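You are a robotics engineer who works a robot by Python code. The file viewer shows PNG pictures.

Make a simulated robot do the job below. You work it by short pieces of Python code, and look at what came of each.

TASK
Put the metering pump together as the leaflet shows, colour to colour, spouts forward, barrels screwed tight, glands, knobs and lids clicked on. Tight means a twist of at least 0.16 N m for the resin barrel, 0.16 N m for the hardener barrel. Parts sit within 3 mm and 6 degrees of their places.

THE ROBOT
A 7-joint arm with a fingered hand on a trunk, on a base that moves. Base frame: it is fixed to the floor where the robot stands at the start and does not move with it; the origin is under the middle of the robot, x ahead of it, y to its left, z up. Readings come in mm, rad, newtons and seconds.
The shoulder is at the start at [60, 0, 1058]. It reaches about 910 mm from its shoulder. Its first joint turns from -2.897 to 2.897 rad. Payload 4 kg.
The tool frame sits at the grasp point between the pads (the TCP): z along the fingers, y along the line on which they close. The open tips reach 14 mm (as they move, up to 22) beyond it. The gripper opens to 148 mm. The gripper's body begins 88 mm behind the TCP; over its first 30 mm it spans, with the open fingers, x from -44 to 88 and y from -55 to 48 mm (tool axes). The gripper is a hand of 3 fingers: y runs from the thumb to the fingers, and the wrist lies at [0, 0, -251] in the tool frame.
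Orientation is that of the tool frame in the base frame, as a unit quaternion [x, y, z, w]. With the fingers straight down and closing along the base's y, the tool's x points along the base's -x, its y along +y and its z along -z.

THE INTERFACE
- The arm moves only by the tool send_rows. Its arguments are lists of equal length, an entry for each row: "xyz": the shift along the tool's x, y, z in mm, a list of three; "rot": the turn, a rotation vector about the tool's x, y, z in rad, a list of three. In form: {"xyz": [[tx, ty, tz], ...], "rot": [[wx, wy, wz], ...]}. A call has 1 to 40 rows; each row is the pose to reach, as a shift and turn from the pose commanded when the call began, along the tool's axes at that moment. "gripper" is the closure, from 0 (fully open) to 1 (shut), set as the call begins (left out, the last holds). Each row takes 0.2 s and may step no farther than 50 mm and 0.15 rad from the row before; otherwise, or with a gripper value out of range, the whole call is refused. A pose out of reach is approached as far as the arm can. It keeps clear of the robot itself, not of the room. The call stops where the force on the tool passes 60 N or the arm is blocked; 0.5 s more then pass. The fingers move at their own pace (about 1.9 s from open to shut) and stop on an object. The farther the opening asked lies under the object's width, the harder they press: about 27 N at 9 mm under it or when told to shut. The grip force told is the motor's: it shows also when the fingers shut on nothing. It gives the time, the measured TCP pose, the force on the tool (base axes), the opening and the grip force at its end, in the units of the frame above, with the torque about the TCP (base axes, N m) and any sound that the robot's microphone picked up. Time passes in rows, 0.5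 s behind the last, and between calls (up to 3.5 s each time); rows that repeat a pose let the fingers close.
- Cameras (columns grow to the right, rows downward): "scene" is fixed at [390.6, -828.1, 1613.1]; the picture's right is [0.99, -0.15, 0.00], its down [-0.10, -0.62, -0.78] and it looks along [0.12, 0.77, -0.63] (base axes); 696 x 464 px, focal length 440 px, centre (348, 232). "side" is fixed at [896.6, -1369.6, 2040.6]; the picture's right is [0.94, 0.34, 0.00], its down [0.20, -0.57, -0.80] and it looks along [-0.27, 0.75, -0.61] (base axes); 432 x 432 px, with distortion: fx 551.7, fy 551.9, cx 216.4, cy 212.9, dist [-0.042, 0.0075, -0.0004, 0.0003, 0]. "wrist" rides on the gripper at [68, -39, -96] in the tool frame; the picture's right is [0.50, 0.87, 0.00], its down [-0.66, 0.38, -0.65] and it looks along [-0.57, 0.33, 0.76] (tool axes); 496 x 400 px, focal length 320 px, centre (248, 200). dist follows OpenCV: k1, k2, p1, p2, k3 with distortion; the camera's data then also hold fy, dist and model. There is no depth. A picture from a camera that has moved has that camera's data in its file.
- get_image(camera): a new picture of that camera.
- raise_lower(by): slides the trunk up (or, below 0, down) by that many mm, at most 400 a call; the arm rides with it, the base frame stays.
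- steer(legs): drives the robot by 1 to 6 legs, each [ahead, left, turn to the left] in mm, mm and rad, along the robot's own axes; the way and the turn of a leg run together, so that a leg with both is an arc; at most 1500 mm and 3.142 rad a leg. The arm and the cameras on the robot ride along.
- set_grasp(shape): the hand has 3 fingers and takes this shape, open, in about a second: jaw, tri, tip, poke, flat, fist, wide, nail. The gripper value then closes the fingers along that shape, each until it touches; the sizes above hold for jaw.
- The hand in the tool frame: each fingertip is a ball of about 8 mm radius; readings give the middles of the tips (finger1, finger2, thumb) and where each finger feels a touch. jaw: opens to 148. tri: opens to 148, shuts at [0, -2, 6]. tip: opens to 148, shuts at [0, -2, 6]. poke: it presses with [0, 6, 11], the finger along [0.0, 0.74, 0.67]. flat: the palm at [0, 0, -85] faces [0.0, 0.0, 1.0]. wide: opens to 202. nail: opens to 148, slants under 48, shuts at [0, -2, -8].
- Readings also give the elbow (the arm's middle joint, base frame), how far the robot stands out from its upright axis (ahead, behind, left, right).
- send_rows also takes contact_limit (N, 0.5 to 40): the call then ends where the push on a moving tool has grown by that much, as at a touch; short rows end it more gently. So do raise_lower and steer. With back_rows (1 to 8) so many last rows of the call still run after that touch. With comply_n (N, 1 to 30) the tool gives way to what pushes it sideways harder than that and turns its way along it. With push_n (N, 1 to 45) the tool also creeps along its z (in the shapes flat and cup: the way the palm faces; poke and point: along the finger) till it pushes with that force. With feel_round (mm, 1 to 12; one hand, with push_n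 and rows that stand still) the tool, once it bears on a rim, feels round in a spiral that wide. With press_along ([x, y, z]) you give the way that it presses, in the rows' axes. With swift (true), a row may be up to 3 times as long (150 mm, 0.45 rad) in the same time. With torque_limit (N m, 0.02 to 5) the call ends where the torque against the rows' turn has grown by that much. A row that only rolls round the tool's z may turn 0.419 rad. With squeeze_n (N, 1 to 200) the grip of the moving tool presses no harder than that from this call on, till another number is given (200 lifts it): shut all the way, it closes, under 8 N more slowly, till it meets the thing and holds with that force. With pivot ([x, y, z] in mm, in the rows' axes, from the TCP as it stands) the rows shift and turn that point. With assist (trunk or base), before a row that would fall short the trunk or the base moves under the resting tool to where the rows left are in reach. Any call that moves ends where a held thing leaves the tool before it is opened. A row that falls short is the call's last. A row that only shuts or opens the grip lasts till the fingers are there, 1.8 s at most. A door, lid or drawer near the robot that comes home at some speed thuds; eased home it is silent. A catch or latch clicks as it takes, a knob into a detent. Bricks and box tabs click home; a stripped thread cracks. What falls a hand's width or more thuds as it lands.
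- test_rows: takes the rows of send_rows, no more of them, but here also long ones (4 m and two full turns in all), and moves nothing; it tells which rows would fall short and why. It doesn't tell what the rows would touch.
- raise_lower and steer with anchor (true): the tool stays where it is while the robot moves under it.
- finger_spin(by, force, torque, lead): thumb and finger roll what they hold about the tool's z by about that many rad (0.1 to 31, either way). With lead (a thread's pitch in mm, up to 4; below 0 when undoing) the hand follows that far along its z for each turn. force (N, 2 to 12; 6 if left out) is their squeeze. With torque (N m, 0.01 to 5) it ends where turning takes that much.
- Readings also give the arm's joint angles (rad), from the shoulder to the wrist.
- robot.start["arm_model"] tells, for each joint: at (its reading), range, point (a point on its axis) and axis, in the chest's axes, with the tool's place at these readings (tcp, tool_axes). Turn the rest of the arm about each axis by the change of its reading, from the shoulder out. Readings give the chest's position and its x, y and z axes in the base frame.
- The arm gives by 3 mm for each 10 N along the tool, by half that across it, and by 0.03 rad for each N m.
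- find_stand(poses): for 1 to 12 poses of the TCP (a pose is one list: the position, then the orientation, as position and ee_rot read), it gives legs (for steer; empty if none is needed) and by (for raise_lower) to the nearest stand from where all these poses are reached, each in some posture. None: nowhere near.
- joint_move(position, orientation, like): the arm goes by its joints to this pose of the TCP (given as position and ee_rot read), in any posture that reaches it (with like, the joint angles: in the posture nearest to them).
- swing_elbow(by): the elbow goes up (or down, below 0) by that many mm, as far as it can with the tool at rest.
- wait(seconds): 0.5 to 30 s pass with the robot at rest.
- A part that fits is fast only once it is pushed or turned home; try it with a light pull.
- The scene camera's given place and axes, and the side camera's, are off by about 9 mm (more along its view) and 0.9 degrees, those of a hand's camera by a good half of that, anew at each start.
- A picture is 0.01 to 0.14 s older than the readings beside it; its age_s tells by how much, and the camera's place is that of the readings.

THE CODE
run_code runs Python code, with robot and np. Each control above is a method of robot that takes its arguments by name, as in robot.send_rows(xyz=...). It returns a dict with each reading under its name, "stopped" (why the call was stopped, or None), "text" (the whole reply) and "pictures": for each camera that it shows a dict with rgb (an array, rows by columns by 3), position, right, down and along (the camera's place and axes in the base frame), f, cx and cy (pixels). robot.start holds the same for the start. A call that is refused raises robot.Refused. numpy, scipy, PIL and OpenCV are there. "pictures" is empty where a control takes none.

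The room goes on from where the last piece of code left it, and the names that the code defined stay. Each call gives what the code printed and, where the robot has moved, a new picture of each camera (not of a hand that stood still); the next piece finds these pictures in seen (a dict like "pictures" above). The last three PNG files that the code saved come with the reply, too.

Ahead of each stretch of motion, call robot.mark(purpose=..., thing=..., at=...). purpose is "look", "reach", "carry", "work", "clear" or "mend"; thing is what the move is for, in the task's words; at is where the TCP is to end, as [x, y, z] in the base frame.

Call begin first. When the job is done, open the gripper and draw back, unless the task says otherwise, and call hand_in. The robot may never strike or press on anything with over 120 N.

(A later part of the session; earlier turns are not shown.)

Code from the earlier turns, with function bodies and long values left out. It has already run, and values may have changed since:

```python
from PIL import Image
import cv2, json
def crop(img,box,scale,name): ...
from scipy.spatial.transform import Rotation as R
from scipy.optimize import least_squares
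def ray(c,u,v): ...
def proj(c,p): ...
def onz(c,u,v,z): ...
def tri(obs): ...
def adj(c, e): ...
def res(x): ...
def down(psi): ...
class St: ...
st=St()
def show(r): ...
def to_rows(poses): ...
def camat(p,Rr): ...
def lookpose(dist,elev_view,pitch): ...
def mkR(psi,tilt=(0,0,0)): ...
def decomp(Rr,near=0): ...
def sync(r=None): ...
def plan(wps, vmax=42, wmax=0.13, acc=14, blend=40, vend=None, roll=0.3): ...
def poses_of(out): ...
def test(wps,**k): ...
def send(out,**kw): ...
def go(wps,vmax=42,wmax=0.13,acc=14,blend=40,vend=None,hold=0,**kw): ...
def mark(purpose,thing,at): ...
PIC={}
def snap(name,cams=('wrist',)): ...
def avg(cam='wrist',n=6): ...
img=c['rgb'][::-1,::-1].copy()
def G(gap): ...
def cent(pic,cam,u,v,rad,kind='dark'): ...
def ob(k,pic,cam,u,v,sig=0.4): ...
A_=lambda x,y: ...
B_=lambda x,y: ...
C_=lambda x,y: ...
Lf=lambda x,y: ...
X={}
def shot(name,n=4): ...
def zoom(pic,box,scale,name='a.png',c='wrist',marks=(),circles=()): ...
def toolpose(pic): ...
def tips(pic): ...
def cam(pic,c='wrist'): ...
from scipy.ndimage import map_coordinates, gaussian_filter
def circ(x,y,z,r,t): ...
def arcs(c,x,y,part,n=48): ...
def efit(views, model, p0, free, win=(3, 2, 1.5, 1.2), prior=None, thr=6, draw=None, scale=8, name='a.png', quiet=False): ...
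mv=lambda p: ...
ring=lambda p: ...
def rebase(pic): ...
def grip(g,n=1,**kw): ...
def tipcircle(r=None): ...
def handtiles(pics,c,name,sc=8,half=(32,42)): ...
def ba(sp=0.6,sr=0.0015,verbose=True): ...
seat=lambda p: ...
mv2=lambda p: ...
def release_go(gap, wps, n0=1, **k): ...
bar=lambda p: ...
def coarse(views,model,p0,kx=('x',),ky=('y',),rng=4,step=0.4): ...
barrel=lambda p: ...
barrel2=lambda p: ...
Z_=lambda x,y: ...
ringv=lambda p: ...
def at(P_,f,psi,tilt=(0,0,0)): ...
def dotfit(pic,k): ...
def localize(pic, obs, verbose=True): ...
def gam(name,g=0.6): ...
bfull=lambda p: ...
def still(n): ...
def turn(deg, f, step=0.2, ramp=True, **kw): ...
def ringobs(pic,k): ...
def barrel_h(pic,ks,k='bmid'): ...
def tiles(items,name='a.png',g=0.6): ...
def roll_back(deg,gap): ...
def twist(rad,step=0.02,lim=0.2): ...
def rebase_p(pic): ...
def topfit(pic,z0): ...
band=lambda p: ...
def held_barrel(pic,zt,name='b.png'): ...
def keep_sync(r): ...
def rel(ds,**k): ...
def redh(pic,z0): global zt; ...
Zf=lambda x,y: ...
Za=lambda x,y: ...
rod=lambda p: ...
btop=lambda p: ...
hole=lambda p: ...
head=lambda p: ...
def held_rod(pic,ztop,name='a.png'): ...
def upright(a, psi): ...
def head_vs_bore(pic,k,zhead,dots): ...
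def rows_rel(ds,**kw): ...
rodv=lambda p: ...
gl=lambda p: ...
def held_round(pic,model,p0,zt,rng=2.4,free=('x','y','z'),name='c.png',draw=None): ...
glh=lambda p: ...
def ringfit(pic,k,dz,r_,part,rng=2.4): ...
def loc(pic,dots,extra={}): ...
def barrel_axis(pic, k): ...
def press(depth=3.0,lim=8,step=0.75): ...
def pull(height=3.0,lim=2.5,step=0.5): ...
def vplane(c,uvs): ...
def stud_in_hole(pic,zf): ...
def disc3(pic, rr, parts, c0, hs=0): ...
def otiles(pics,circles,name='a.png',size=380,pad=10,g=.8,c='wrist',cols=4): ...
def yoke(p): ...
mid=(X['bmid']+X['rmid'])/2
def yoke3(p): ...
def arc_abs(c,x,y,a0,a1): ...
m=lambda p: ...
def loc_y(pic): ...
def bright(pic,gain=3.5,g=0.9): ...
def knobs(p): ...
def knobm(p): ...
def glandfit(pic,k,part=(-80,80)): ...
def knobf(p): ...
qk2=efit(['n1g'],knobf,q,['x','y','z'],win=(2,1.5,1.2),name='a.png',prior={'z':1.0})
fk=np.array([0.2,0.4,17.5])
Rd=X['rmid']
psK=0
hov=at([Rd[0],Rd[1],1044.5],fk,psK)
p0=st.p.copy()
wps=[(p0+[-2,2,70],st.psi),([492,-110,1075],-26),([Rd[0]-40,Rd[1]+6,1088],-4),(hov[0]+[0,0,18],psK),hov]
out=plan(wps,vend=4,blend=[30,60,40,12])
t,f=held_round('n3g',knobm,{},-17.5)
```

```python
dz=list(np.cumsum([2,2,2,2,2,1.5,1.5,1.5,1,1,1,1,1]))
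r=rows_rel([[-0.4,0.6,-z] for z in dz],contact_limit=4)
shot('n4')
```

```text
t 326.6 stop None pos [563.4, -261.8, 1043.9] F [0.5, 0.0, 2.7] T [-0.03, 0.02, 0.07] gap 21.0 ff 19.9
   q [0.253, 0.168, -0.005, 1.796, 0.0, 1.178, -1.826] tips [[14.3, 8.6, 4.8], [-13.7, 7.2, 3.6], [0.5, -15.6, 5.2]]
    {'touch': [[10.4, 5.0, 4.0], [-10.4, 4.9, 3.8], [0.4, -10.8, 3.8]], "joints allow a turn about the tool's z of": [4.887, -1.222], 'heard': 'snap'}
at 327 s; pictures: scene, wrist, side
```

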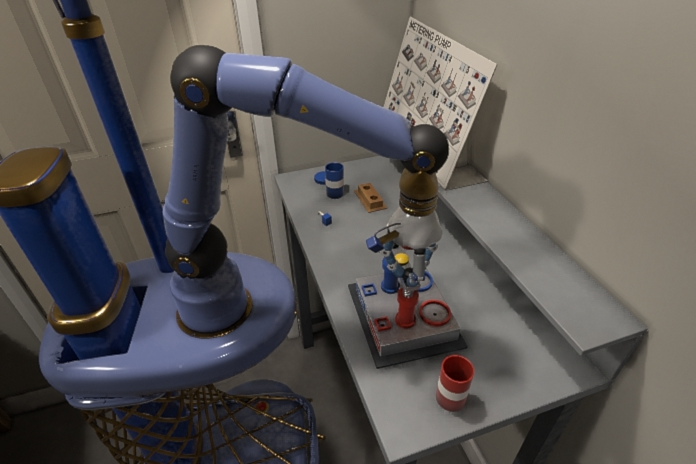

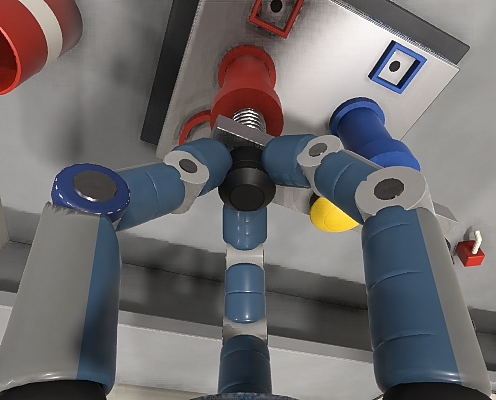

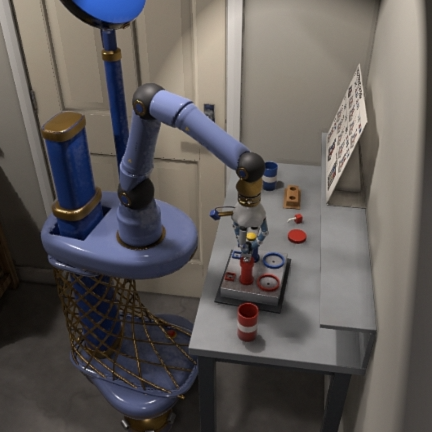

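```python
mark('work','knob',st.p)
r=pull(4,3.5)
shot('n5')
r=press(4,4,0.8)
im=np.concatenate([PIC['n4']['wrist']['rgb'][60:230,160:330],PIC['n5']['wrist']['rgb'][60:230,160:330]],1)
Image.fromarray((255*(im/255.)**.7).astype(np.uint8)).resize((im.shape[1]*4,im.shape[0]*4),Image.BICUBIC).save('b.png')
# spout views so far
items=[]
for k in ('bspout','rspout'):
    L=[]
    for n,P_ in PIC.items():
        if n.endswith('g') or 'wrist' not in P_: continue
        c=cam(n);p=X[k]-[0,0,10];dd=(p-c['position'])@c['along']
        if dd<=0: continue
        u_=proj(c,p)
        if 15<u_[0]<481 and 15<u_[1]<385: L.append((round(dd),n,u_.round(0)))
    print(k,sorted(L,key=lambda t:t[0])[:16])
```

```text
t 328.5 stop None pos [564.5, -259.5, 1047.1] F [-0.5, 0.6, -1.4] T [0.01, 0.01, -0.01] gap 20.4 ff 13.9
   q [0.253, 0.164, -0.005, 1.789, 0.0, 1.187, -1.826] tips [[14.3, 8.6, 4.8], [-13.9, 7.4, 5.0], [0.5, -15.6, 5.2]]
    {'touch': [[9.9, 5.0, 3.8], [-9.3, 6.4, 4.5], [0.3, -11.1, 3.7]], "joints allow a turn about the tool's z of": [4.887, -1.222]}
  pull went 3.2
t 331.2 stop None pos [564.8, -260.7, 1043.7] F [0.4, 1.2, -0.3] T [0.01, -0.01, -0.01] gap 20.8 ff 13.8
   q [0.253, 0.168, -0.005, 1.796, 0.002, 1.178, -1.826] tips [[14.3, 8.6, 4.8], [-14.8, 8.0, 4.1], [0.2, -14.7, 4.1]]
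    {'touch': [[10.7, 5.5, 3.6], [-10.0, 5.9, 3.7], [0.6, -10.2, 3.7]], "joints allow a turn about the tool's z of": [4.887, -1.222]}
  press went 3.4
bspout [(234, 'l2', array([164., 356.])), (249, 'l3', array([172., 326.])), (264, 'l1', array([178., 308.])), (412, 'd10', array([314., 332.])), (412, 'd12', array([204., 340.])), (413, 'd11', array([204., 338.])), (414, 'd7', array([314., 331.])), (415, 'd5', array([313., 330.])), (416, 'd6', array([314., 329.])), (417, 'd4', array([312., 329.])), (418, 'd9', array([206., 334.])), (434, 'd3', array([308., 313.])), (457, 'e9', array([364., 356.])), (459, 'e7', array([364., 355.])), (461, 'e5', array([363., 353.])), (467, 'e4', array([362., 348.]))]
rspout [(154, 'a3', array([463., 228.])), (155, 'a4', array([464., 229.])), (173, 'h2', array([377., 274.])), (178, 'f2', array([59., 99.])), (195, 'h1', array([361., 236.])), (204, 'a2', array([409., 154.])), (211, 'f1', array([90., 65.])), (241, 'm1', array([472., 298.])), (266, 'e2', array([309., 288.])), (293, 'e1', array([305., 257.])), (335, 'd12', array([ 50., 287.])), (337, 'd11', array([ 52., 285.])), (341, 'd9', array([ 55., 281.])), (353, 'a1', array([281., 116.])), (363, 'j3', array([478., 167.])), (364, 'l1', array([297., 380.]))]
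at 331 s; pictures: scene, wrist, side, b.png
```

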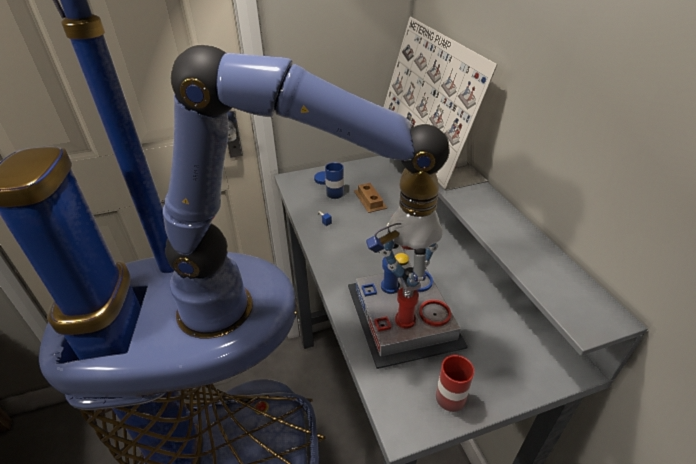

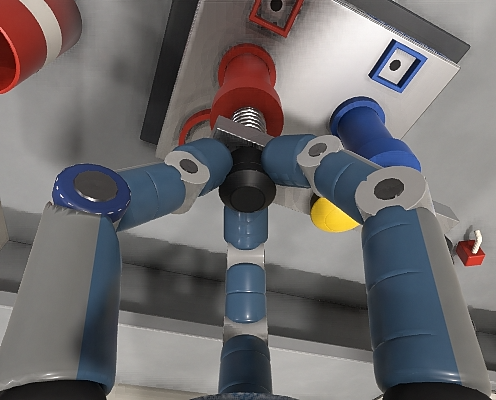

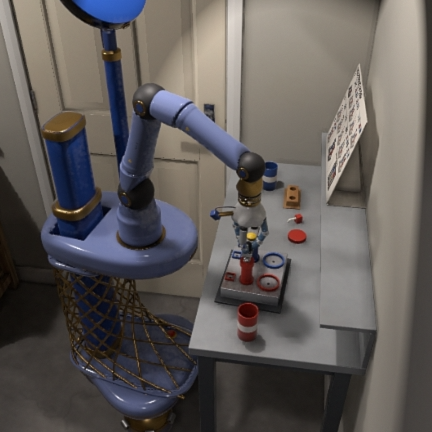

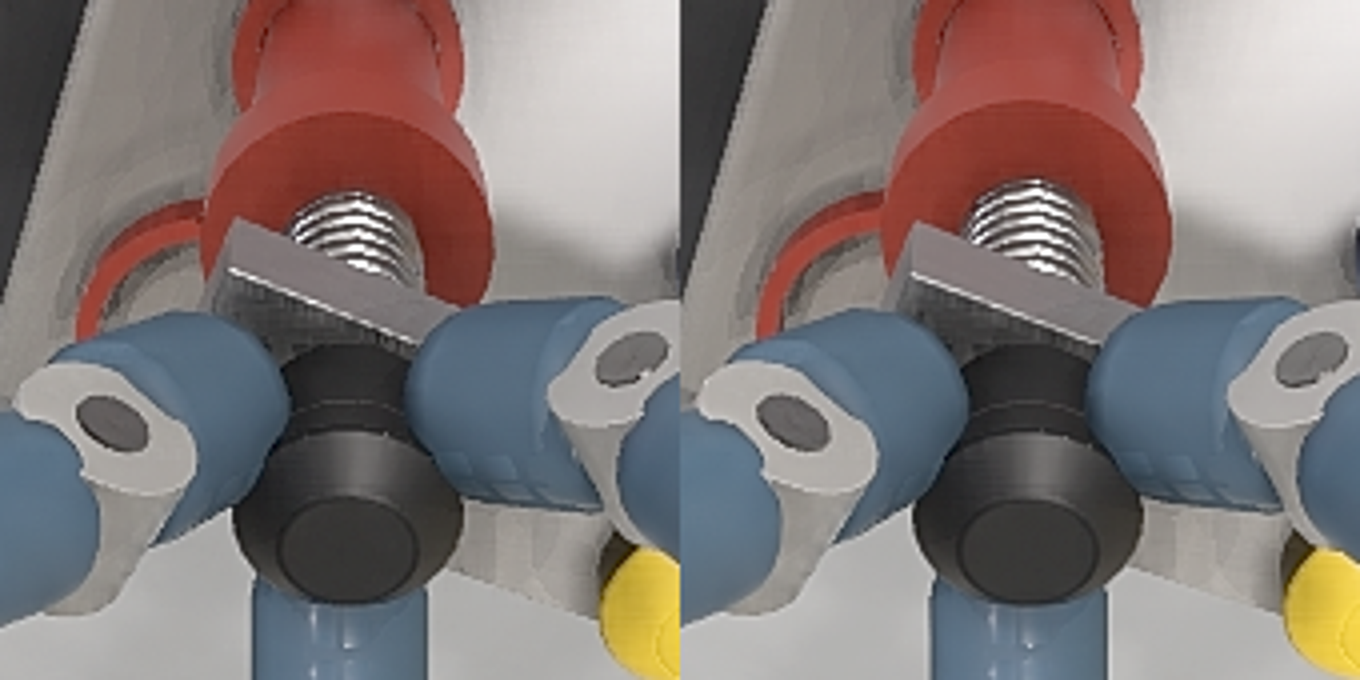

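```python
otiles(['a3','h2','f2','h1','a2','f1','e2','n3'],[(629,112,860,30),(629,112,890,30)],'a.png',size=400,pad=14)
otiles(['l2','l3','l1','d10','d12',('n5','scene'),('n5','side'),'e9'],[(438,150,860,28),(438,150,890,28)],'b.png',size=400,pad=8)
print(img.size if hasattr(img,'size') else None, type(img))
```

```text
595200 <class 'numpy.ndarray'>
at 331 s; pictures: a.png, b.png
```

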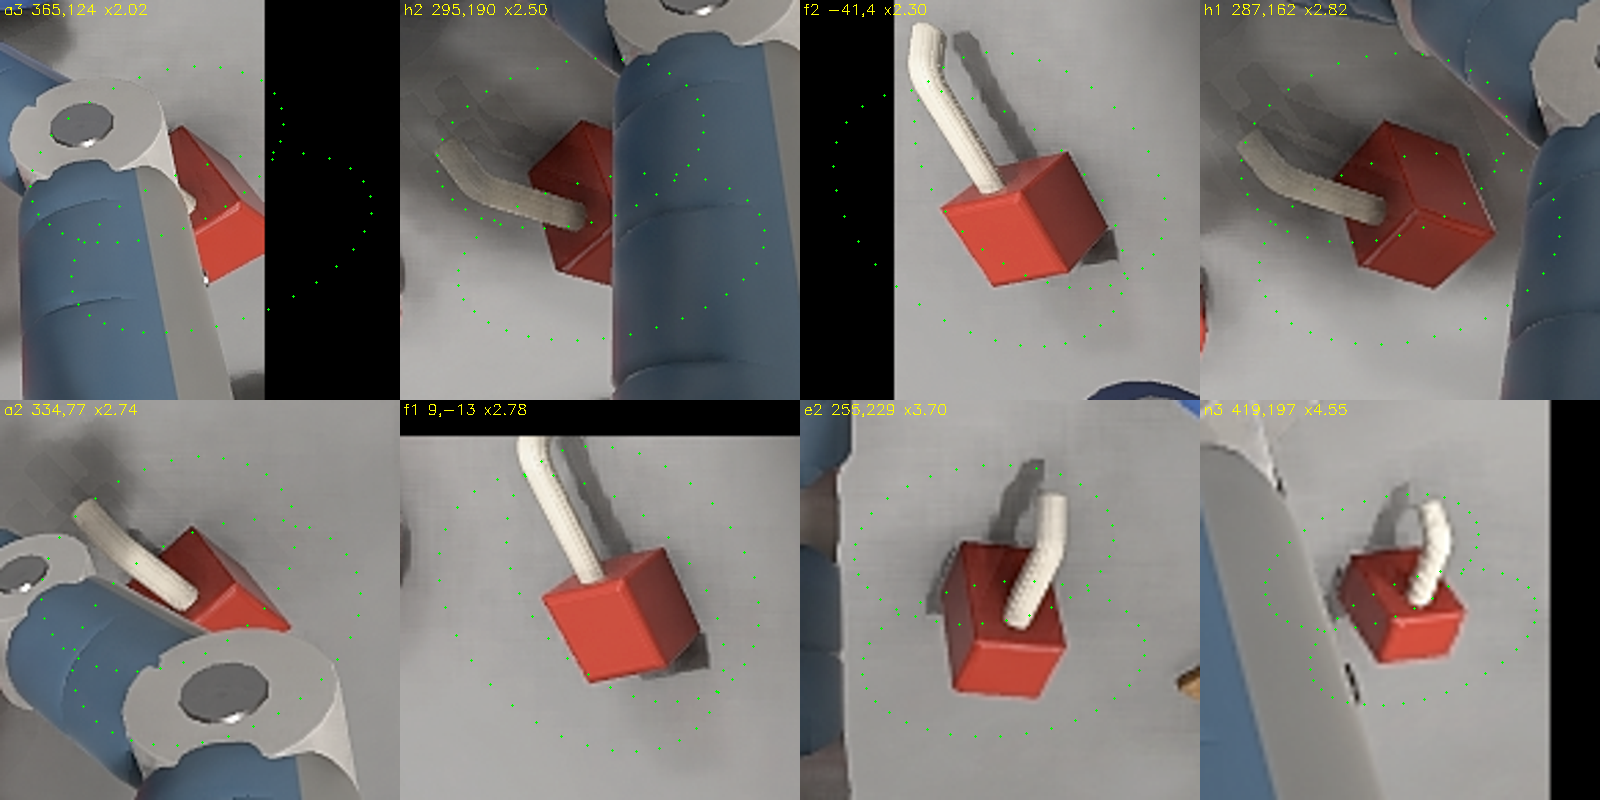

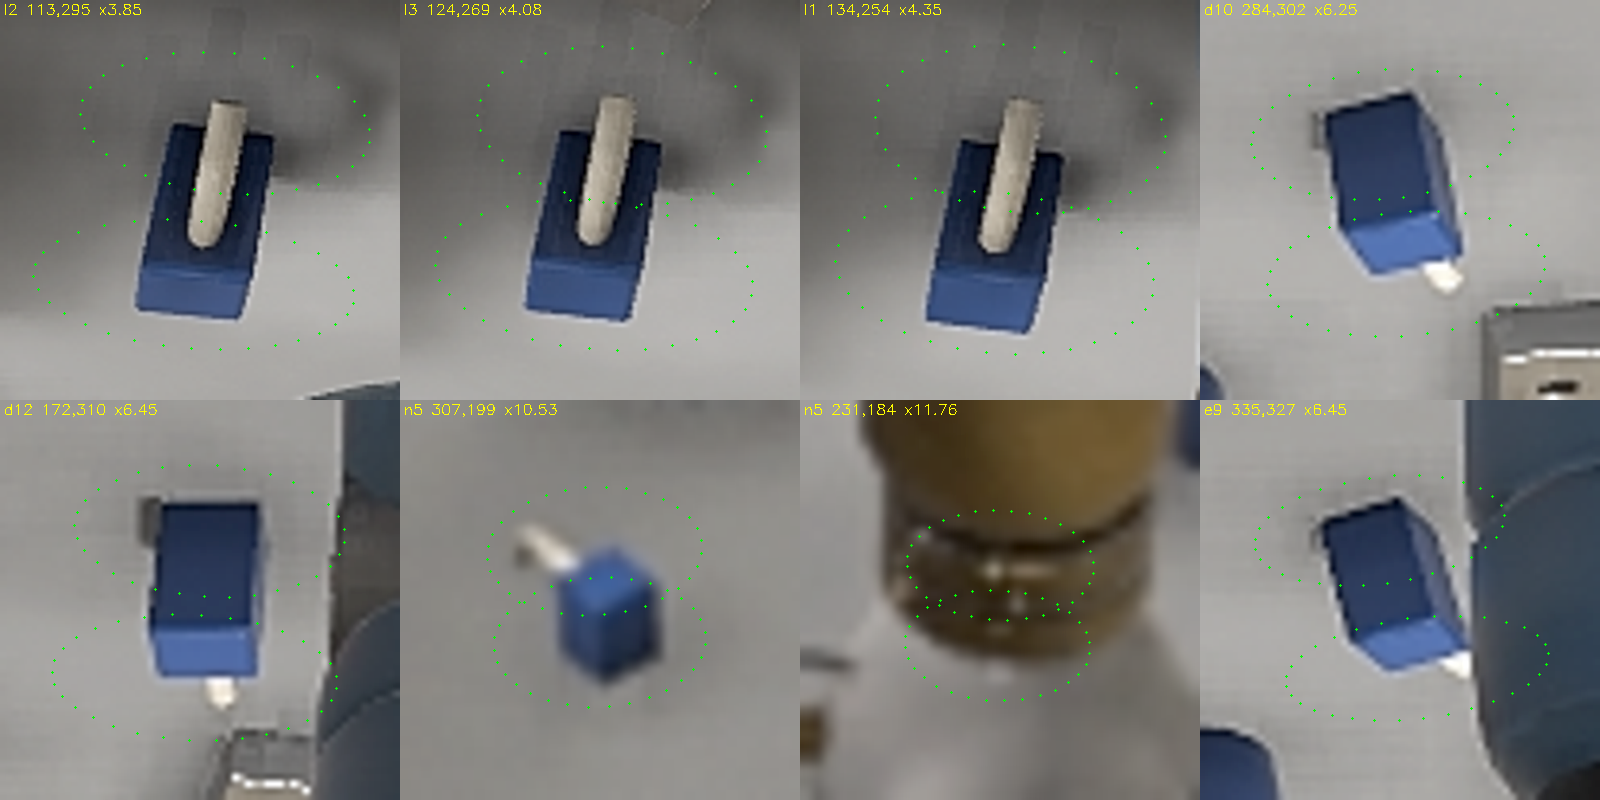

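```python
def box_edges(p,c=None,ctr=None):
    a=np.radians(p['a']);u=np.array([np.cos(a),np.sin(a),0]);v=np.array([-u[1],u[0],0]);w=np.array([0,0,1.])
    if 'tx' in p:
        Q=R.from_rotvec([p['tx'],p['ty'],0]);u,v,w=Q.apply(u),Q.apply(v),Q.apply(w)
    A=[u,v,w];H=[p['lu']/2,p['lv']/2,p['h']/2];C=np.array([p['x'],p['y'],p['z']])+w*p['h']/2
    return A,H,C
def box_segs(p,c,keys=None):
    A,H,C=box_edges(p);o=np.array(c['position'])
    vis={(i,s):(o-(C+s*H[i]*A[i]))@(s*A[i])/np.linalg.norm(o-C)>0.06 for i in range(3) for s in(-1,1)}
    S={}
    for k in range(3):
        i,j=[m for m in range(3) if m!=k]
        for si in(-1,1):
            for sj in(-1,1):
                key=(k,si,sj)
                if (keys is None and (vis[i,si] or vis[j,sj])) or (keys is not None and key in keys):
                    M=C+si*H[i]*A[i]+sj*H[j]*A[j];S[key]=(M-H[k]*A[k],M+H[k]*A[k])
    return S
def lfit(views,segs,p0,free,win=(3,2,1.5,1.2),prior=None,thr=8,name='a.png',draw=True,n=9,quiet=False):
    p=dict(p0);views=[(v,'wrist') if isinstance(v,str) else v for v in views]
    ims=[PIC[a][b]['rgb'].astype(float) for a,b in views];cs=[cam(a,b) for a,b in views];t=np.linspace(.12,.88,n)[:,None]
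    for w in win:
        data=[]
        for im,c in zip(ims,cs):
            for key,(A,B_) in segs(p,c).items():
                U=proj(c,A+(B_-A)*t);T=U[-1]-U[0]
                if np.linalg.norm(T)<3: continue
                N=np.array([T[1],-T[0]])/np.linalg.norm(T);ss=np.arange(-w,w+.01,.1)
                def smp(d):
                    Q=U[:,None]+N[None,None]*(ss+d)[None,:,None]-.5
                    return np.stack([map_coordinates(im[...,k],[Q[...,1],Q[...,0]],order=1,mode='nearest') for k in range(3)],-1)
                g=np.linalg.norm(smp(.6)-smp(-.6),axis=-1);i=g.argmax(1);gm=g.max(1)
                ww=np.clip(g-.7*gm[:,None],0,None)*(np.abs(ss[None]-ss[i][:,None])<1.01);off=(ww*ss).sum(1)/(ww.sum(1)+1e-9)
                ok=(gm>thr)&(i>0)&(i<len(ss)-1)&(U>1).all(1)&(U[:,0]<im.shape[1]-1)&(U[:,1]<im.shape[0]-1)
                if ok.any(): data.append((c,key,t[ok],(U+N*off[:,None])[ok],N))
        def res(x):
            q=dict(p);q.update(zip(free,x));r=[]
            for c,key,tt,E,N in data:
                A,B_=segs(q,c,[key])[key];r.append((proj(c,A+(B_-A)*tt)-E)@N)
            r.append(np.array([(q[k]-p0[k])/(prior or {}).get(k,10.) for k in free]));return np.concatenate(r)
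        o=least_squares(res,[p[k] for k in free],loss='cauchy',f_scale=.35);p.update(zip(free,map(float,o.x)))
    if not quiet: print({k:round(p[k],3 if k in('tx','ty') else 2) for k in free},'n',len(o.fun),'med',np.median(np.abs(o.fun)).round(2))
    if draw:
        T=[]
        for (a,b),c in zip(views,cs):
            U=np.concatenate([proj(c,A+(B_-A)*np.linspace(0,1,10)[:,None]) for A,B_ in segs(p,c).values()]);lo=np.floor(U.min(0)-10).astype(int);hi=np.ceil(U.max(0)+10).astype(int)
            sc=min(500/(hi-lo).max(),14);im=Image.fromarray(PIC[a][b]['rgb']).crop((*lo,*hi));im=np.array(im.resize((int(im.width*sc),int(im.height*sc)),Image.BICUBIC))
            for u_ in (U-lo)*sc: cv2.circle(im,(int(u_[0]),int(u_[1])),1,(0,255,0),-1)
            T.append(np.pad(im,((0,500-im.shape[0]),(0,4),(0,0))))
        Image.fromarray(np.concatenate(T,1)).save(name)
    return p
def px(x,y,ox,oy,s,tx,ty): return (ox+(x-tx)/s,oy+(y-ty)/s)
c=cam('f2')
for z in (886,888,890):
    T=np.array([onz(c,*px(x,y,-41,4,2.30,800,0),z) for x,y in [(941,208),(1027,191),(1068,271),(994,287)]]);print(z,T.mean(0),np.linalg.norm(T-np.roll(T,1,0),axis=1),np.degrees(np.arctan2(*(T[1]-T[2])[1::-1])),T[1],T[2])
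print([onz(c,*px(x,y,-41,4,2.30,800,0),860) for x,y in [(1068,152),(1110,229)]])
c=cam('l2')
for z in (886,888,890):
    T=np.array([onz(c,*px(x,y,113,295,3.85,0,0),z) for x,y in [(143,261),(252,272),(240,320),(135,307)]]);print(z,T.mean(0),np.linalg.norm(T-np.roll(T,1,0),axis=1),np.degrees(np.arctan2(*(T[1]-T[2])[1::-1])),T[0],T[1])
print([onz(c,*px(x,y,113,295,3.85,0,0),860) for x,y in [(173,124),(274,135)]])
```

```text
886 [631.26 115.23 886.  ] [20.09 21.38 19.5  20.05] -143.42090040345906 [616.57 117.18 886.  ] [632.23 128.8  886.  ]
888 [629.77 115.93 888.  ] [19.84 21.11 19.26 19.8 ] -143.42090040345894 [615.26 117.85 888.  ] [630.73 129.32 888.  ]
890 [628.29 116.62 890.  ] [19.59 20.84 19.01 19.55] -143.42090040345911 [613.96 118.52 890.  ] [629.23 129.85 890.  ]
[array([617.89, 115.78, 860.  ]), array([633.25, 129.37, 860.  ])]
886 [443.09 140.31 886.  ] [21.28 19.37 22.75 19.96] 121.31721238374024 [429.22 144.74 886.  ] [445.75 154.83 886.  ]
888 [440.35 144.88 888.  ] [20.83 18.96 22.26 19.53] 121.31721238374018 [426.77 149.21 888.  ] [442.95 159.09 888.  ]
890 [437.6  149.45 890.  ] [20.37 18.54 21.78 19.11] 121.31721238374028 [424.32 153.68 890.  ] [440.14 163.34 890.  ]
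[array([429.46, 144.  , 860.  ]), array([446.  , 154.54, 860.  ])]
at 331 s; pictures: none, as the robot has not moved
```

```python
sr=lfit(['f2','f1','h1'],box_segs,dict(x=631.5,y=115,z=860,a=220,lu=20,lv=20,h=26),['x','y','z','a','lu','lv','h'],prior={'z':1},name='a.png')
sb=lfit(['l2','l3','l1','d12'],box_segs,dict(x=443,y=140.5,z=860,a=121.5,lu=20,lv=20,h=26),['x','y','z','a','lu','lv','h'],prior={'z':1},name='b.png')
def sock_segs(p,c,keys=None):
    S={}
    a=np.radians(p['a']);u=np.array([np.cos(a),np.sin(a),0]);v=np.array([-u[1],u[0],0]);C=np.array([p['x'],p['y'],p['z']+p['h']])
    for nm,(hu,hv) in {'i':(p['iu']/2,p['iv']/2),'o':(p['ou']/2,p['ov']/2)}.items():
        for s in(-1,1):
            S[nm,'u',s]=(C+s*hu*u-hv*v,C+s*hu*u+hv*v);S[nm,'v',s]=(C+s*hv*v-hu*u,C+s*hv*v+hu*u)
    return S
kb=lfit(['n3','k3'],sock_segs,dict(x=X['bsq'][0],y=X['bsq'][1],z=908.9,h=8,a=6.8,iu=22,iv=22,ou=28,ov=28),['h','a','iu','iv','ou','ov'],win=(2,1.5,1.2),name='c.png')
kr=lfit(['l4','l5','l6','m3'],sock_segs,dict(x=X['rsq'][0],y=X['rsq'][1],z=908.9,h=8,a=6.8,iu=22,iv=22,ou=28,ov=28),['h','a','iu','iv','ou','ov'],win=(2,1.5,1.2),draw=False)
```

```text
{'x': 628.95, 'y': 116.16, 'z': 863.82, 'a': 221.11, 'lu': 19.57, 'lv': 19.5, 'h': 25.71} n 234 med 0.27
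{'x': 440.03, 'y': 142.86, 'z': 862.19, 'a': 120.29, 'lu': 20.63, 'lv': 19.61, 'h': 25.92} n 204 med 0.3
{'h': 7.69, 'a': 6.86, 'iu': 21.15, 'iv': 21.17, 'ou': 27.86, 'ov': 27.03} n 140 med 0.12
{'h': 7.55, 'a': 6.7, 'iu': 21.2, 'iv': 21.19, 'ou': 27.28, 'ov': 27.06} n 287 med 0.15
at 331 s; pictures: a.png, b.png, c.png
```

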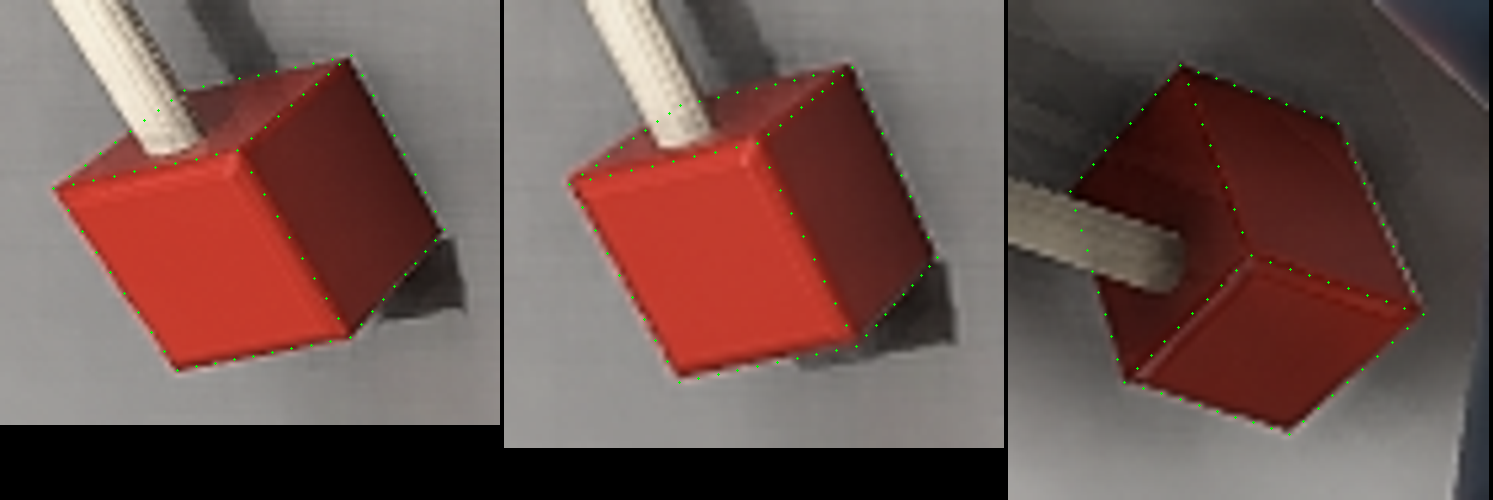

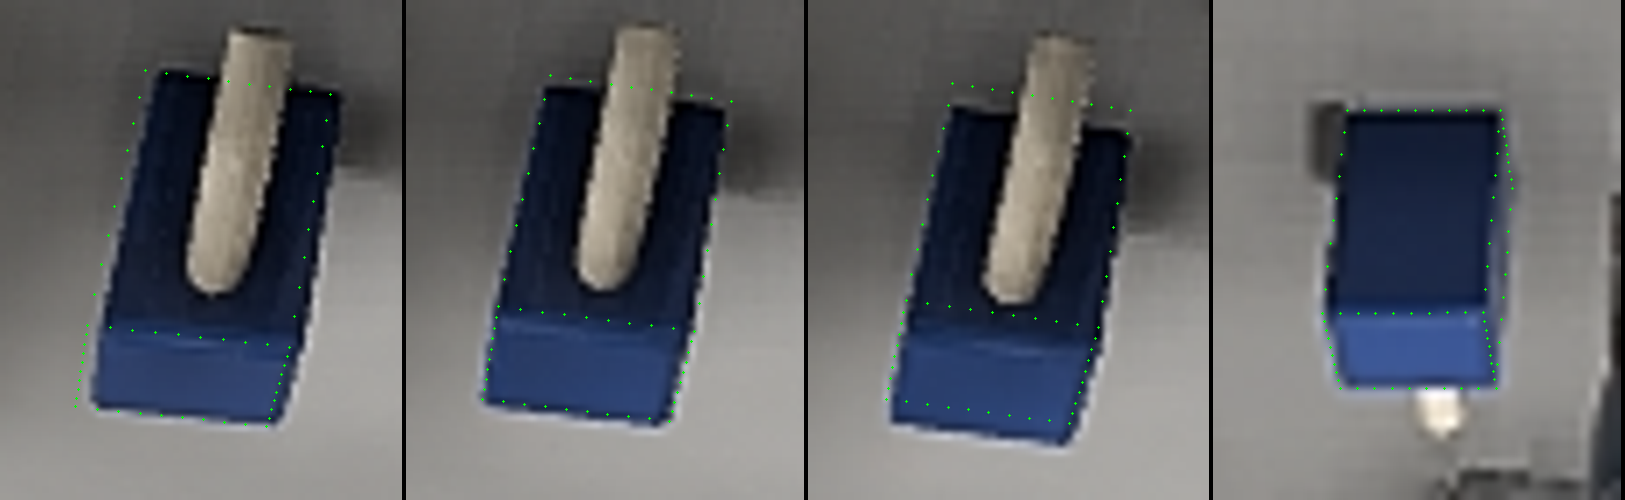

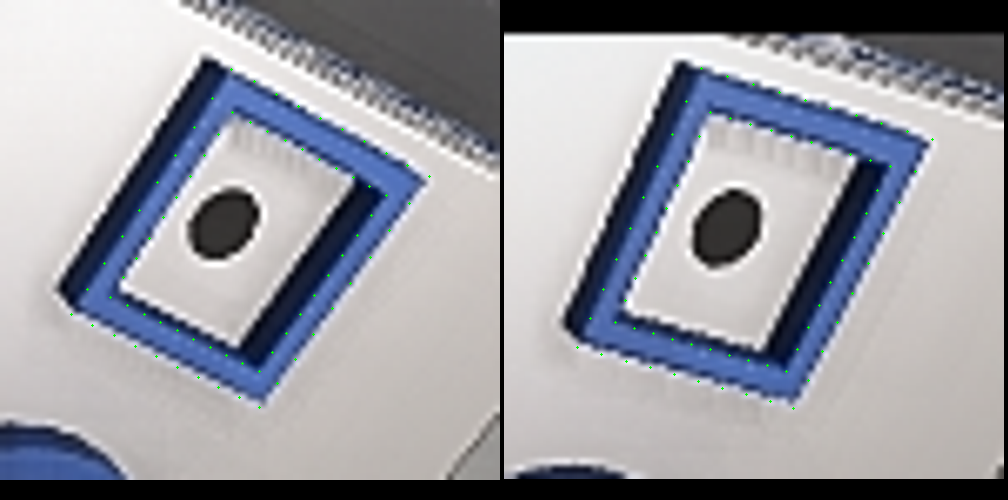

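```python
def tool_ray(pic,u,v):
    o,d=ray(cam(pic),u,v);tp,Rr=toolpose(pic);return Rr.inv().apply(o-tp),Rr.inv().apply(d)
er=np.array([np.cos(np.radians(30)),np.sin(np.radians(30)),0]);el=np.array([er[1],-er[0],0])
def fing(pic,u,v,w):
    o,d=tool_ray(pic,u,v);s=(w-o@el)/(d@el);p=o+s*d;return np.round([p@er,p[2]],1)
for pic,pts in (('n3',[(637,297,9.5),(778,377,11),(853,385,11),(710,385,11),(778,333,11),(778,421,11),(840,420,9),(725,450,0),(985,790,0),(750,760,0),(900,770,11)]),('n1',[(700,275,9.5),(847,367,11)]),('m1',[(737,262,9.5),(888,360,11)])):
    print(pic,PIC[pic]['r']['fingertips'][0],[fing(pic,u/2,v/2,w) for u,v,w in pts])
# width of finger2 from n3
for (u0,u1,v,rr) in [(448,536,450,22),(452,531,560,40),(447,535,665,50),(440,543,780,45)]:
    o,d0=tool_ray('n3',u0/2,v/2);o,d1=tool_ray('n3',u1/2,v/2);e2=np.array([-er[0],er[1],0])
    p0=o+d0*(rr-o@e2)/(d0@e2);p1=o+d1*(rr-o@e2)/(d1@e2);print(rr,np.linalg.norm(p0-p1).round(1),p0[2].round(1))
c=cam('n5','scene');tp,Rr=toolpose('n5')
cir=[(*tp[:2],tp[2]+h,rr) for h,rr in ((85,48),(118,48),(136,44))]
zoom('n5',(355,170,455,290),9,'a.png',c='scene',circles=cir)
zoom('n5',(195,170,285,270),10,'b.png',c='side',circles=cir)
```

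```text
n3 [15.6, 8.5, 5.0] [array([33.9, -9.9]), array([ 47.5, -41.7]), array([ 54.2, -47.2]), array([ 39.7, -38.5]), array([ 50.1, -33.9]), array([ 45.3, -48.5]), array([ 51.4, -49.7]), array([ 38. , -40.3]), array([ 47.7, -84.7]), array([ 29.8, -79.2]), array([ 42.1, -85.5])]
n1 [25.5, 13.6, 5.9] [array([ 44.5, -11.7]), array([ 54.7, -44.2])]
m1 [30.5, 18.1, 6.3] [array([ 50.3, -12.6]), array([ 58.7, -45.4])]
22 20.2 0.1
40 18.0 -17.3
50 18.9 -37.0
45 18.7 -61.0
at 331 s; pictures: a.png, b.png
```

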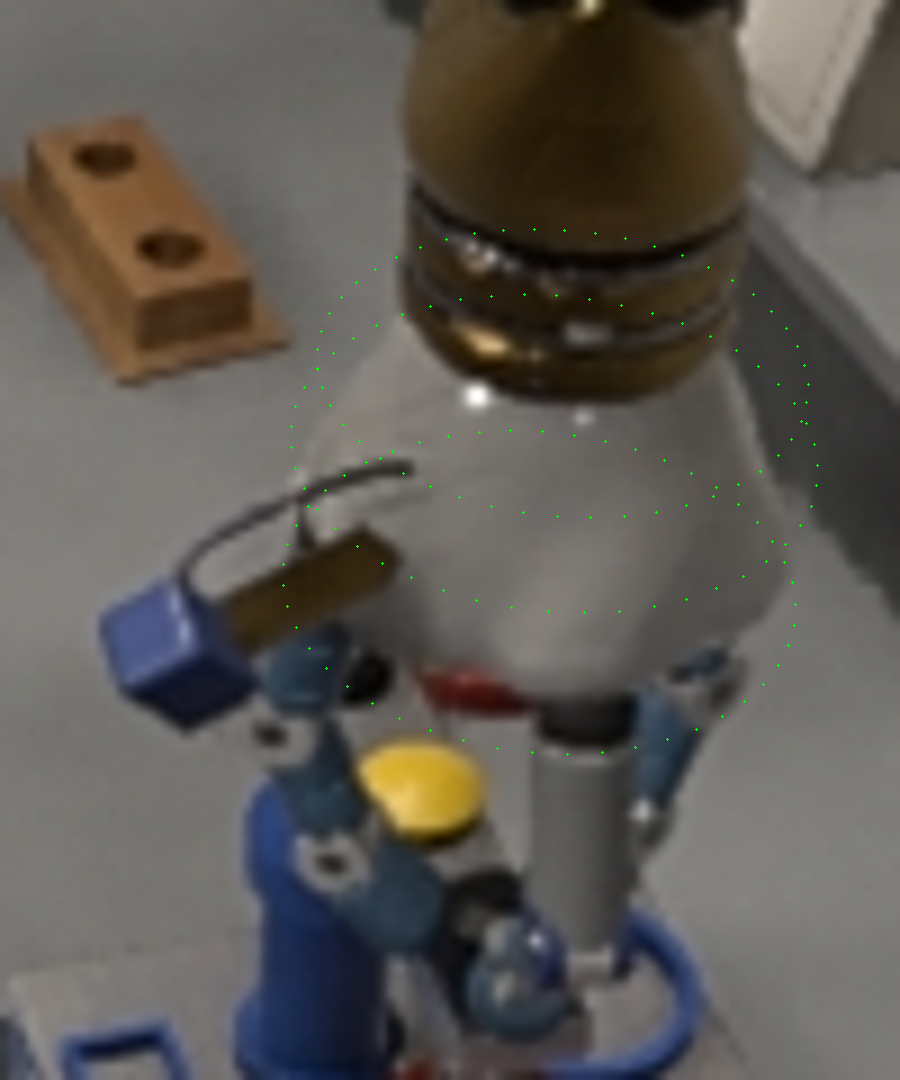

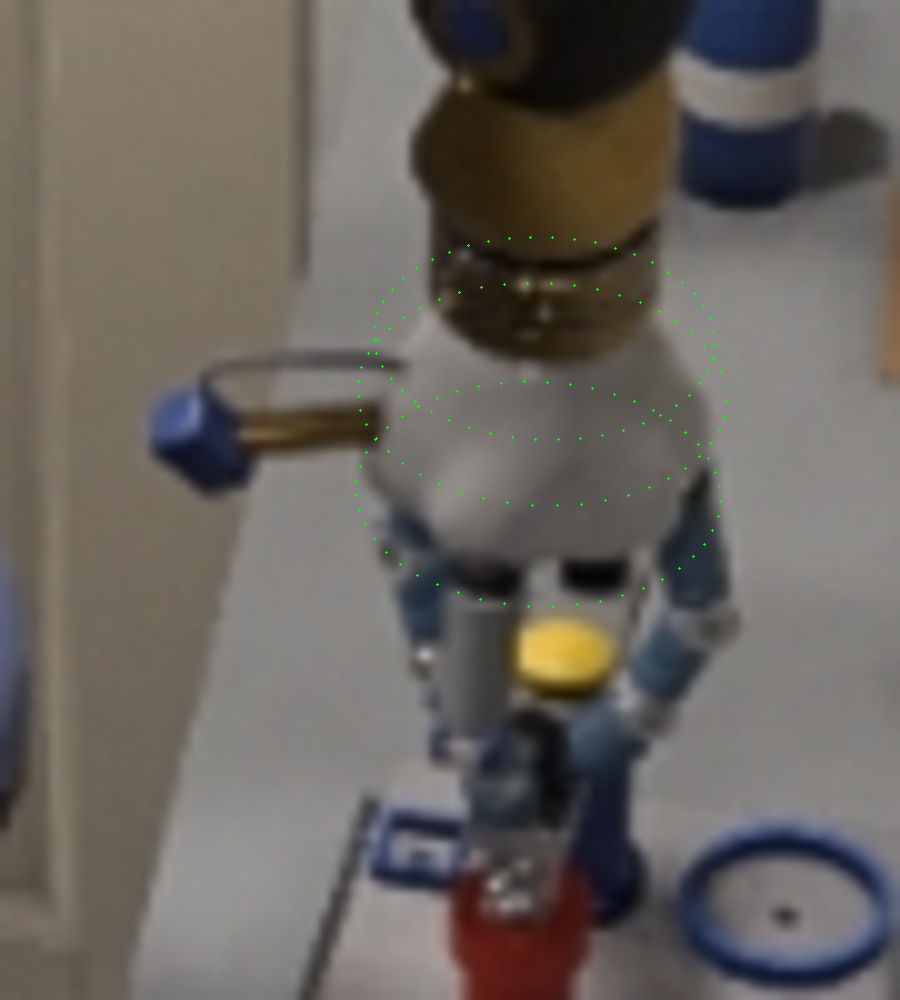

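```python
U_=np.array([np.cos(np.radians(6.8)),np.sin(np.radians(6.8)),0]);V_=np.array([-U_[1],U_[0],0]);Z_=np.array([0,0,1.])
def hand_pts(rt):
    P_=[];lab=[]
    rts=np.broadcast_to(rt,(3,))
    for az,rt_,nm in zip((30,150,270),rts,('f1','f2','th')):
        e=np.array([np.cos(np.radians(az)),np.sin(np.radians(az)),0])
        J=[(rt_,5,8),(rt_+16,-10.5,10),(min(47.5+0.6*(rt_-17),70),-42-0.15*(rt_-17),11),(37,-88,11)]
        for (a,b) in zip(J[:-1],J[1:]):
            for t_ in np.linspace(0,1,8):
                w=np.array(a)*(1-t_)+np.array(b)*t_;P_.append(np.r_[e*w[0]+[0,0,w[1]],w[2]]);lab.append(nm)
    for az in range(0,360,10):
        e=np.array([np.cos(np.radians(az)),np.sin(np.radians(az)),0])
        rr=46+4*np.cos(np.radians(3*(az-30)))
        for z,r_ in ((-87,rr-2),(-100,rr-2),(-118,rr-5),(-140,38),(-170,36),(-200,40),(-250,55)): P_.append(np.r_[e*r_+[0,0,z],2]);lab.append('palm')
    for t_ in np.linspace(0,1,5): P_.append(np.r_[np.array([68,-39,0])*(0.6+0.5*t_)+[0,0,-104],8+9*(t_>.7)]);lab.append('cam')
    return np.array(P_),np.array(lab)
def d_cyl(P_,x,y,z0,z1,r_):
    dr=np.hypot(P_[:,0]-x,P_[:,1]-y)-r_;dz=np.maximum(z0-P_[:,2],P_[:,2]-z1)
    return np.hypot(np.maximum(dr,0),np.maximum(dz,0))+np.minimum(np.maximum(dr,dz),0)
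def d_box(P_,C,ax,H):
    q=np.abs((P_[:,:3]-C)@np.array(ax).T)-H;return np.linalg.norm(np.maximum(q,0),axis=1)+np.minimum(q.max(1),0)
NR=np.array([0.979,0.203,0]);TR=np.array([-0.203,0.979,0])
def obstacles(P_,extra=()):
    D={}
    for k in 'br':
        x,y=X[k+'mid'][:2]
        D[k+'barrel']=d_cyl(P_,x,y,900,979,16);D[k+'flange']=d_cyl(P_,x,y,900,918,21);D[k+'gland']=d_cyl(P_,x,y,968,985.3,20.5);D[k+'spring']=d_cyl(P_,x,y,985,1016,9.7);D[k+'knob']=d_cyl(P_,x,y,1027,1050.5,12)
        D[k+'sock']=d_box(P_,X[k+'sq']+[0,0,0],[U_,V_,Z_],np.array([13.6,13.6,8]))
    D['yoke']=d_box(P_,np.r_[mid[:2],1021.7],[U_,V_,Z_],np.array([14.5,68.5,6.5]));D['button']=d_cyl(P_,*mid[:2],1027,1043,14.5)
    D['block']=d_box(P_,552*U_-276.5*V_+[0,0,880],[U_,V_,Z_],np.array([87.5,93,28.9]))
    D['shelf']=d_box(P_,(704.4+100)*NR+[0,0,996],[NR,TR,Z_],np.array([100,900,9.5]))
    D['bench']=P_[:,2]-860
    for nm,cy in extra: D[nm]=d_cyl(P_,*cy)
    return D
def clear(p,Rr,rt,extra=(),n=4,skip=()):
    H,lab=hand_pts(rt);W=Rr.apply(H[:,:3])+p;o=[]
    for k,d in obstacles(W,extra).items():
        if k in skip: continue
        d=d-H[:,3];i=d.argmin();o.append((round(float(d[i]),1),k,str(lab[i])))
    return sorted(o)[:n]
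def lean(back,side,u=U_):
    # wrist leans by 'back' deg toward -u and by 'side' deg toward +v
    v=np.array([-u[1],u[0],0]);d=-np.radians(back)*u+np.radians(side)*v;return np.cross(Z_,d)
for back,side in ((0,0),(10,0),(12,5),(14,0),(14,6),(17,0),(17,6),(20,0),(20,8)):
    Rr=mkR(6.8,lean(back,side));print(back,side)
    for k in 'br':
        C=X[k+'sq']+[0,0,20.5]+3.5*V_;p=C-Rr.apply([0,0,5])
        print('   ',k,clear(p,Rr,[19.5,19.5,22]),'| open',clear(p,Rr,26,n=2))
    print('    tip heights',[round(20.5+Rr.apply([19.5*np.cos(a),19.5*np.sin(a),0])[2],1) for a in np.radians([30,150,270])])
```

```text
0 0
    b [(-9.1, 'yoke', 'f2'), (-8.9, 'bknob', 'palm'), (-3.9, 'bgland', 'f2'), (0.4, 'bbarrel', 'f2')] | open [(-9.1, 'yoke', 'f2'), (-8.9, 'bknob', 'palm')]
    r [(-11.0, 'yoke', 'f2'), (-8.9, 'rknob', 'palm'), (-4.1, 'rgland', 'f2'), (0.3, 'rbarrel', 'f2')] | open [(-11.5, 'yoke', 'f2'), (-8.9, 'rknob', 'palm')]
    tip heights [np.float64(20.5), np.float64(20.5), np.float64(20.5)]
10 0
    b [(-1.0, 'bgland', 'f2'), (2.0, 'bsock', 'f1'), (2.1, 'yoke', 'f2'), (3.3, 'bbarrel', 'f2')] | open [(-0.9, 'bgland', 'f2'), (1.0, 'yoke', 'f2')]
    r [(-1.1, 'rgland', 'f2'), (1.5, 'yoke', 'f2'), (2.0, 'rsock', 'f1'), (3.2, 'rbarrel', 'f2')] | open [(-1.0, 'rgland', 'f2'), (0.0, 'yoke', 'f2')]
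    tip heights [np.float64(17.6), np.float64(23.4), np.float64(20.5)]
12 5
    b [(0.6, 'bsock', 'f1'), (2.3, 'bgland', 'f2'), (4.8, 'bbarrel', 'f2'), (6.3, 'yoke', 'palm')] | open [(2.3, 'bgland', 'f2'), (3.0, 'bsock', 'f1')]
    r [(0.6, 'rsock', 'f1'), (2.2, 'rgland', 'f2'), (4.4, 'yoke', 'f2'), (4.7, 'rbarrel', 'f2')] | open [(2.1, 'rgland', 'f2'), (2.9, 'yoke', 'f2')]
    tip heights [np.float64(16.1), np.float64(23.2), np.float64(22.2)]
14 0
    b [(0.6, 'bgland', 'f2'), (0.9, 'bsock', 'f1'), (4.3, 'bbarrel', 'f2'), (6.3, 'yoke', 'f2')] | open [(0.1, 'bgland', 'f2'), (3.2, 'bsock', 'f1')]
    r [(0.5, 'rgland', 'f2'), (0.9, 'rsock', 'f1'), (4.3, 'rbarrel', 'f2'), (5.9, 'yoke', 'f2')] | open [(-0.1, 'rgland', 'f2'), (3.2, 'rbarrel', 'f2')]
    tip heights [np.float64(16.4), np.float64(24.6), np.float64(20.5)]
14 6
    b [(-0.1, 'bsock', 'f1'), (3.5, 'bgland', 'f2'), (5.5, 'bbarrel', 'f2'), (7.4, 'block', 'f1')] | open [(2.2, 'bsock', 'f1'), (3.2, 'bgland', 'f2')]
    r [(-0.1, 'rsock', 'f1'), (3.4, 'rgland', 'f2'), (5.4, 'rbarrel', 'f2'), (6.6, 'yoke', 'f2')] | open [(2.2, 'rsock', 'f1'), (3.0, 'rgland', 'f2')]
    tip heights [np.float64(15.4), np.float64(23.6), np.float64(22.5)]
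17 0
    b [(-0.0, 'bsock', 'f1'), (1.8, 'bgland', 'f2'), (5.2, 'bbarrel', 'f2'), (7.6, 'block', 'f1')] | open [(1.1, 'bgland', 'f2'), (2.3, 'bsock', 'f1')]
    r [(-0.0, 'rsock', 'f1'), (1.7, 'rgland', 'f2'), (5.1, 'rbarrel', 'f2'), (7.6, 'block', 'f1')] | open [(1.0, 'rgland', 'f2'), (2.3, 'rsock', 'f1')]
    tip heights [np.float64(15.6), np.float64(25.4), np.float64(20.5)]
17 6
    b [(-1.0, 'bsock', 'f1'), (4.4, 'bgland', 'f2'), (6.4, 'bbarrel', 'f2'), (6.6, 'block', 'f1')] | open [(1.3, 'bsock', 'f1'), (4.0, 'bgland', 'f2')]
    r [(-1.0, 'rsock', 'f1'), (4.2, 'rgland', 'f2'), (6.3, 'rbarrel', 'f2'), (6.6, 'block', 'f1')] | open [(1.3, 'rsock', 'f1'), (3.9, 'rgland', 'f2')]
    tip heights [np.float64(14.6), np.float64(24.4), np.float64(22.5)]
20 0
    b [(-0.9, 'bsock', 'f1'), (3.2, 'bgland', 'f2'), (6.2, 'bbarrel', 'f2'), (6.7, 'block', 'f1')] | open [(1.4, 'bsock', 'f1'), (1.9, 'bgland', 'f2')]
    r [(-0.9, 'rsock', 'f1'), (3.1, 'rgland', 'f2'), (6.1, 'rbarrel', 'f2'), (6.8, 'block', 'f1')] | open [(1.4, 'rsock', 'f1'), (1.7, 'rgland', 'f2')]
    tip heights [np.float64(14.7), np.float64(26.3), np.float64(20.5)]
20 8
    b [(-2.2, 'bsock', 'f1'), (5.4, 'block', 'f1'), (6.4, 'bgland', 'f2'), (7.7, 'bbarrel', 'f2')] | open [(0.2, 'bsock', 'f1'), (3.3, 'block', 'f1')]
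    r [(-2.2, 'rsock', 'f1'), (5.5, 'block', 'f1'), (6.3, 'rgland', 'f2'), (7.6, 'rbarrel', 'f2')] | open [(0.2, 'rsock', 'f1'), (3.4, 'block', 'f1')]
    tip heights [np.float64(13.4), np.float64(24.9), np.float64(23.2)]
at 331 s; pictures: none, as the robot has not moved
```

```python
TUBE=np.array([[-10,0,20],[-18,0,19.5],[-26,0,19],[-32,0,18],[-36,0,14.5],[-39.5,0,11]])
TUBE=np.concatenate([np.linspace(a,b,5) for a,b in zip(TUBE[:-1],TUBE[1:])])
def grasp_eval(dpsi,back,side,C,verbose=True):
    Rg=mkR(dpsi,lean(back,side,np.array([1.,0,0])));C=np.array(C,float);p=C-Rg.apply([0,0,5]);rts=[];info=[]
    for az in (30,150,270):
        e=Rg.apply([np.cos(np.radians(az)),np.sin(np.radians(az)),0]);rr=np.arange(40,5,-.05);Pp=C+rr[:,None]*e
        d=d_box(Pp,np.array([0,0,13.]),np.eye(3),np.array([10,10,13.]));i=np.argmax(d<5.8);q=Pp[i];cp=np.clip(q,[-10,-10,0],[10,10,26]);nn=(q-cp)/np.linalg.norm(q-cp)
        rts.append(rr[i]);info.append((round(rr[i],1),cp.round(1).tolist(),round(np.degrees(np.arccos(nn@e)))))
    H,lab=hand_pts(np.array(rts));W=Rg.apply(H[:,:3])+p
    dt=(np.linalg.norm(W[:,None]-TUBE[None],axis=2)-H[:,3:4]-3.3).min()
    Q=R.from_euler('z',6.8,degrees=True);o=[]
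    for k in 'r':
        o.append(clear(X[k+'sq']+Q.apply(p),Q*Rg,np.array(rts),n=3));o.append(clear(X[k+'sq']+Q.apply(p),Q*Rg,26,n=1))
    if verbose: print((dpsi,back,side,C.tolist()),info,'tube',round(dt,1),'\n      ',o)
    return Rg,p,rts
for a in [(0,14,6,(0,3.5,20.5)),(0,14,6,(0,4.5,21)),(5,14,6,(0,4.5,21)),(8,14,6,(0,4.5,21)),(8,14,6,(0.8,4.5,21)),(5,13,9,(0,4.5,21)),(10,13,8,(0,5,21)),(5,13,12,(0,4.5,21)),(0,12,12,(0,4.5,21))]: grasp_eval(*a)
```

```text
(0, 14, 6, [0.0, 3.5, 20.5]) [(np.float64(18.3), [-10.0, 10.0, 15.7], 16), (np.float64(17.9), [10.0, 10.0, 23.3], 10), (np.float64(19.4), [-0.2, -10.0, 22.5], 6)] tube 1.7 
       [[(-0.1, 'rsock', 'f1'), (3.6, 'rgland', 'f2'), (5.8, 'rbarrel', 'f2')], [(2.2, 'rsock', 'f1')]]
(0, 14, 6, [0.0, 4.5, 21.0]) [(np.float64(17.8), [-10.0, 10.0, 16.4], 15), (np.float64(17.4), [10.0, 10.0, 23.7], 10), (np.float64(20.4), [-0.3, -10.0, 23.1], 6)] tube 2.3 
       [[(0.4, 'rsock', 'f1'), (4.3, 'rgland', 'f2'), (6.6, 'rbarrel', 'f2')], [(2.8, 'rsock', 'f1')]]
(5, 14, 6, [0.0, 4.5, 21.0]) [(np.float64(17.8), [-10.0, 10.0, 16.3], 17), (np.float64(17.1), [10.0, 10.0, 23.4], 16), (np.float64(20.5), [1.5, -10.0, 23.5], 8)] tube 0.9 
       [[(0.6, 'rsock', 'f1'), (7.7, 'rgland', 'f2'), (8.4, 'block', 'f1')], [(3.1, 'rsock', 'f1')]]
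(8, 14, 6, [0.0, 4.5, 21.0]) [(np.float64(17.6), [-10.0, 10.0, 16.4], 20), (np.float64(16.8), [10.0, 10.0, 23.1], 21), (np.float64(20.6), [2.5, -10.0, 23.8], 11)] tube 0.0 
       [[(0.7, 'rsock', 'f1'), (8.5, 'block', 'f1'), (9.8, 'rgland', 'f2')], [(3.5, 'rsock', 'f1')]]
(8, 14, 6, [0.8, 4.5, 21.0]) [(np.float64(18.4), [-10.0, 10.0, 16.2], 18), (np.float64(16.4), [10.0, 10.0, 23.1], 17), (np.float64(20.6), [3.3, -10.0, 23.8], 11)] tube 0.4 
       [[(0.4, 'rsock', 'f1'), (8.2, 'block', 'f1'), (9.3, 'rgland', 'f2')], [(2.8, 'rsock', 'f1')]]
(5, 13, 9, [0.0, 4.5, 21.0]) [(np.float64(17.8), [-10.0, 10.0, 16.2], 18), (np.float64(17.0), [10.0, 10.0, 22.6], 15), (np.float64(20.7), [1.4, -10.0, 24.6], 11)] tube 0.8 
       [[(0.5, 'rsock', 'f1'), (8.3, 'block', 'f1'), (8.6, 'yoke', 'palm')], [(3.0, 'rsock', 'f1')]]
(10, 13, 8, [0.0, 5.0, 21.0]) [(np.float64(17.3), [-10.0, 10.0, 16.5], 20), (np.float64(16.0), [10.0, 10.0, 22.3], 28), (np.float64(21.4), [3.3, -10.0, 24.7], 13)] tube -0.3 
       [[(0.8, 'rsock', 'f1'), (8.6, 'block', 'f1'), (9.8, 'yoke', 'palm')], [(3.9, 'rsock', 'f1')]]
(5, 13, 12, [0.0, 4.5, 21.0]) [(np.float64(17.9), [-10.0, 10.0, 15.8], 19), (np.float64(17.0), [10.0, 10.0, 22.1], 14), (np.float64(20.9), [1.3, -10.0, 25.7], 13)] tube 0.8 
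       [[(0.1, 'rsock', 'f1'), (7.9, 'block', 'f1'), (8.5, 'yoke', 'palm')], [(2.7, 'rsock', 'f1')]]
(0, 12, 12, [0.0, 4.5, 21.0]) [(np.float64(17.9), [-10.0, 10.0, 16.0], 16), (np.float64(17.2), [10.0, 10.0, 22.3], 6), (np.float64(20.8), [-0.5, -10.0, 25.3], 12)] tube 2.2 
       [[(0.1, 'rsock', 'f1'), (5.7, 'yoke', 'f2'), (6.6, 'rgland', 'f2')], [(2.4, 'rsock', 'f1')]]
at 331 s; pictures: none, as the robot has not moved
```

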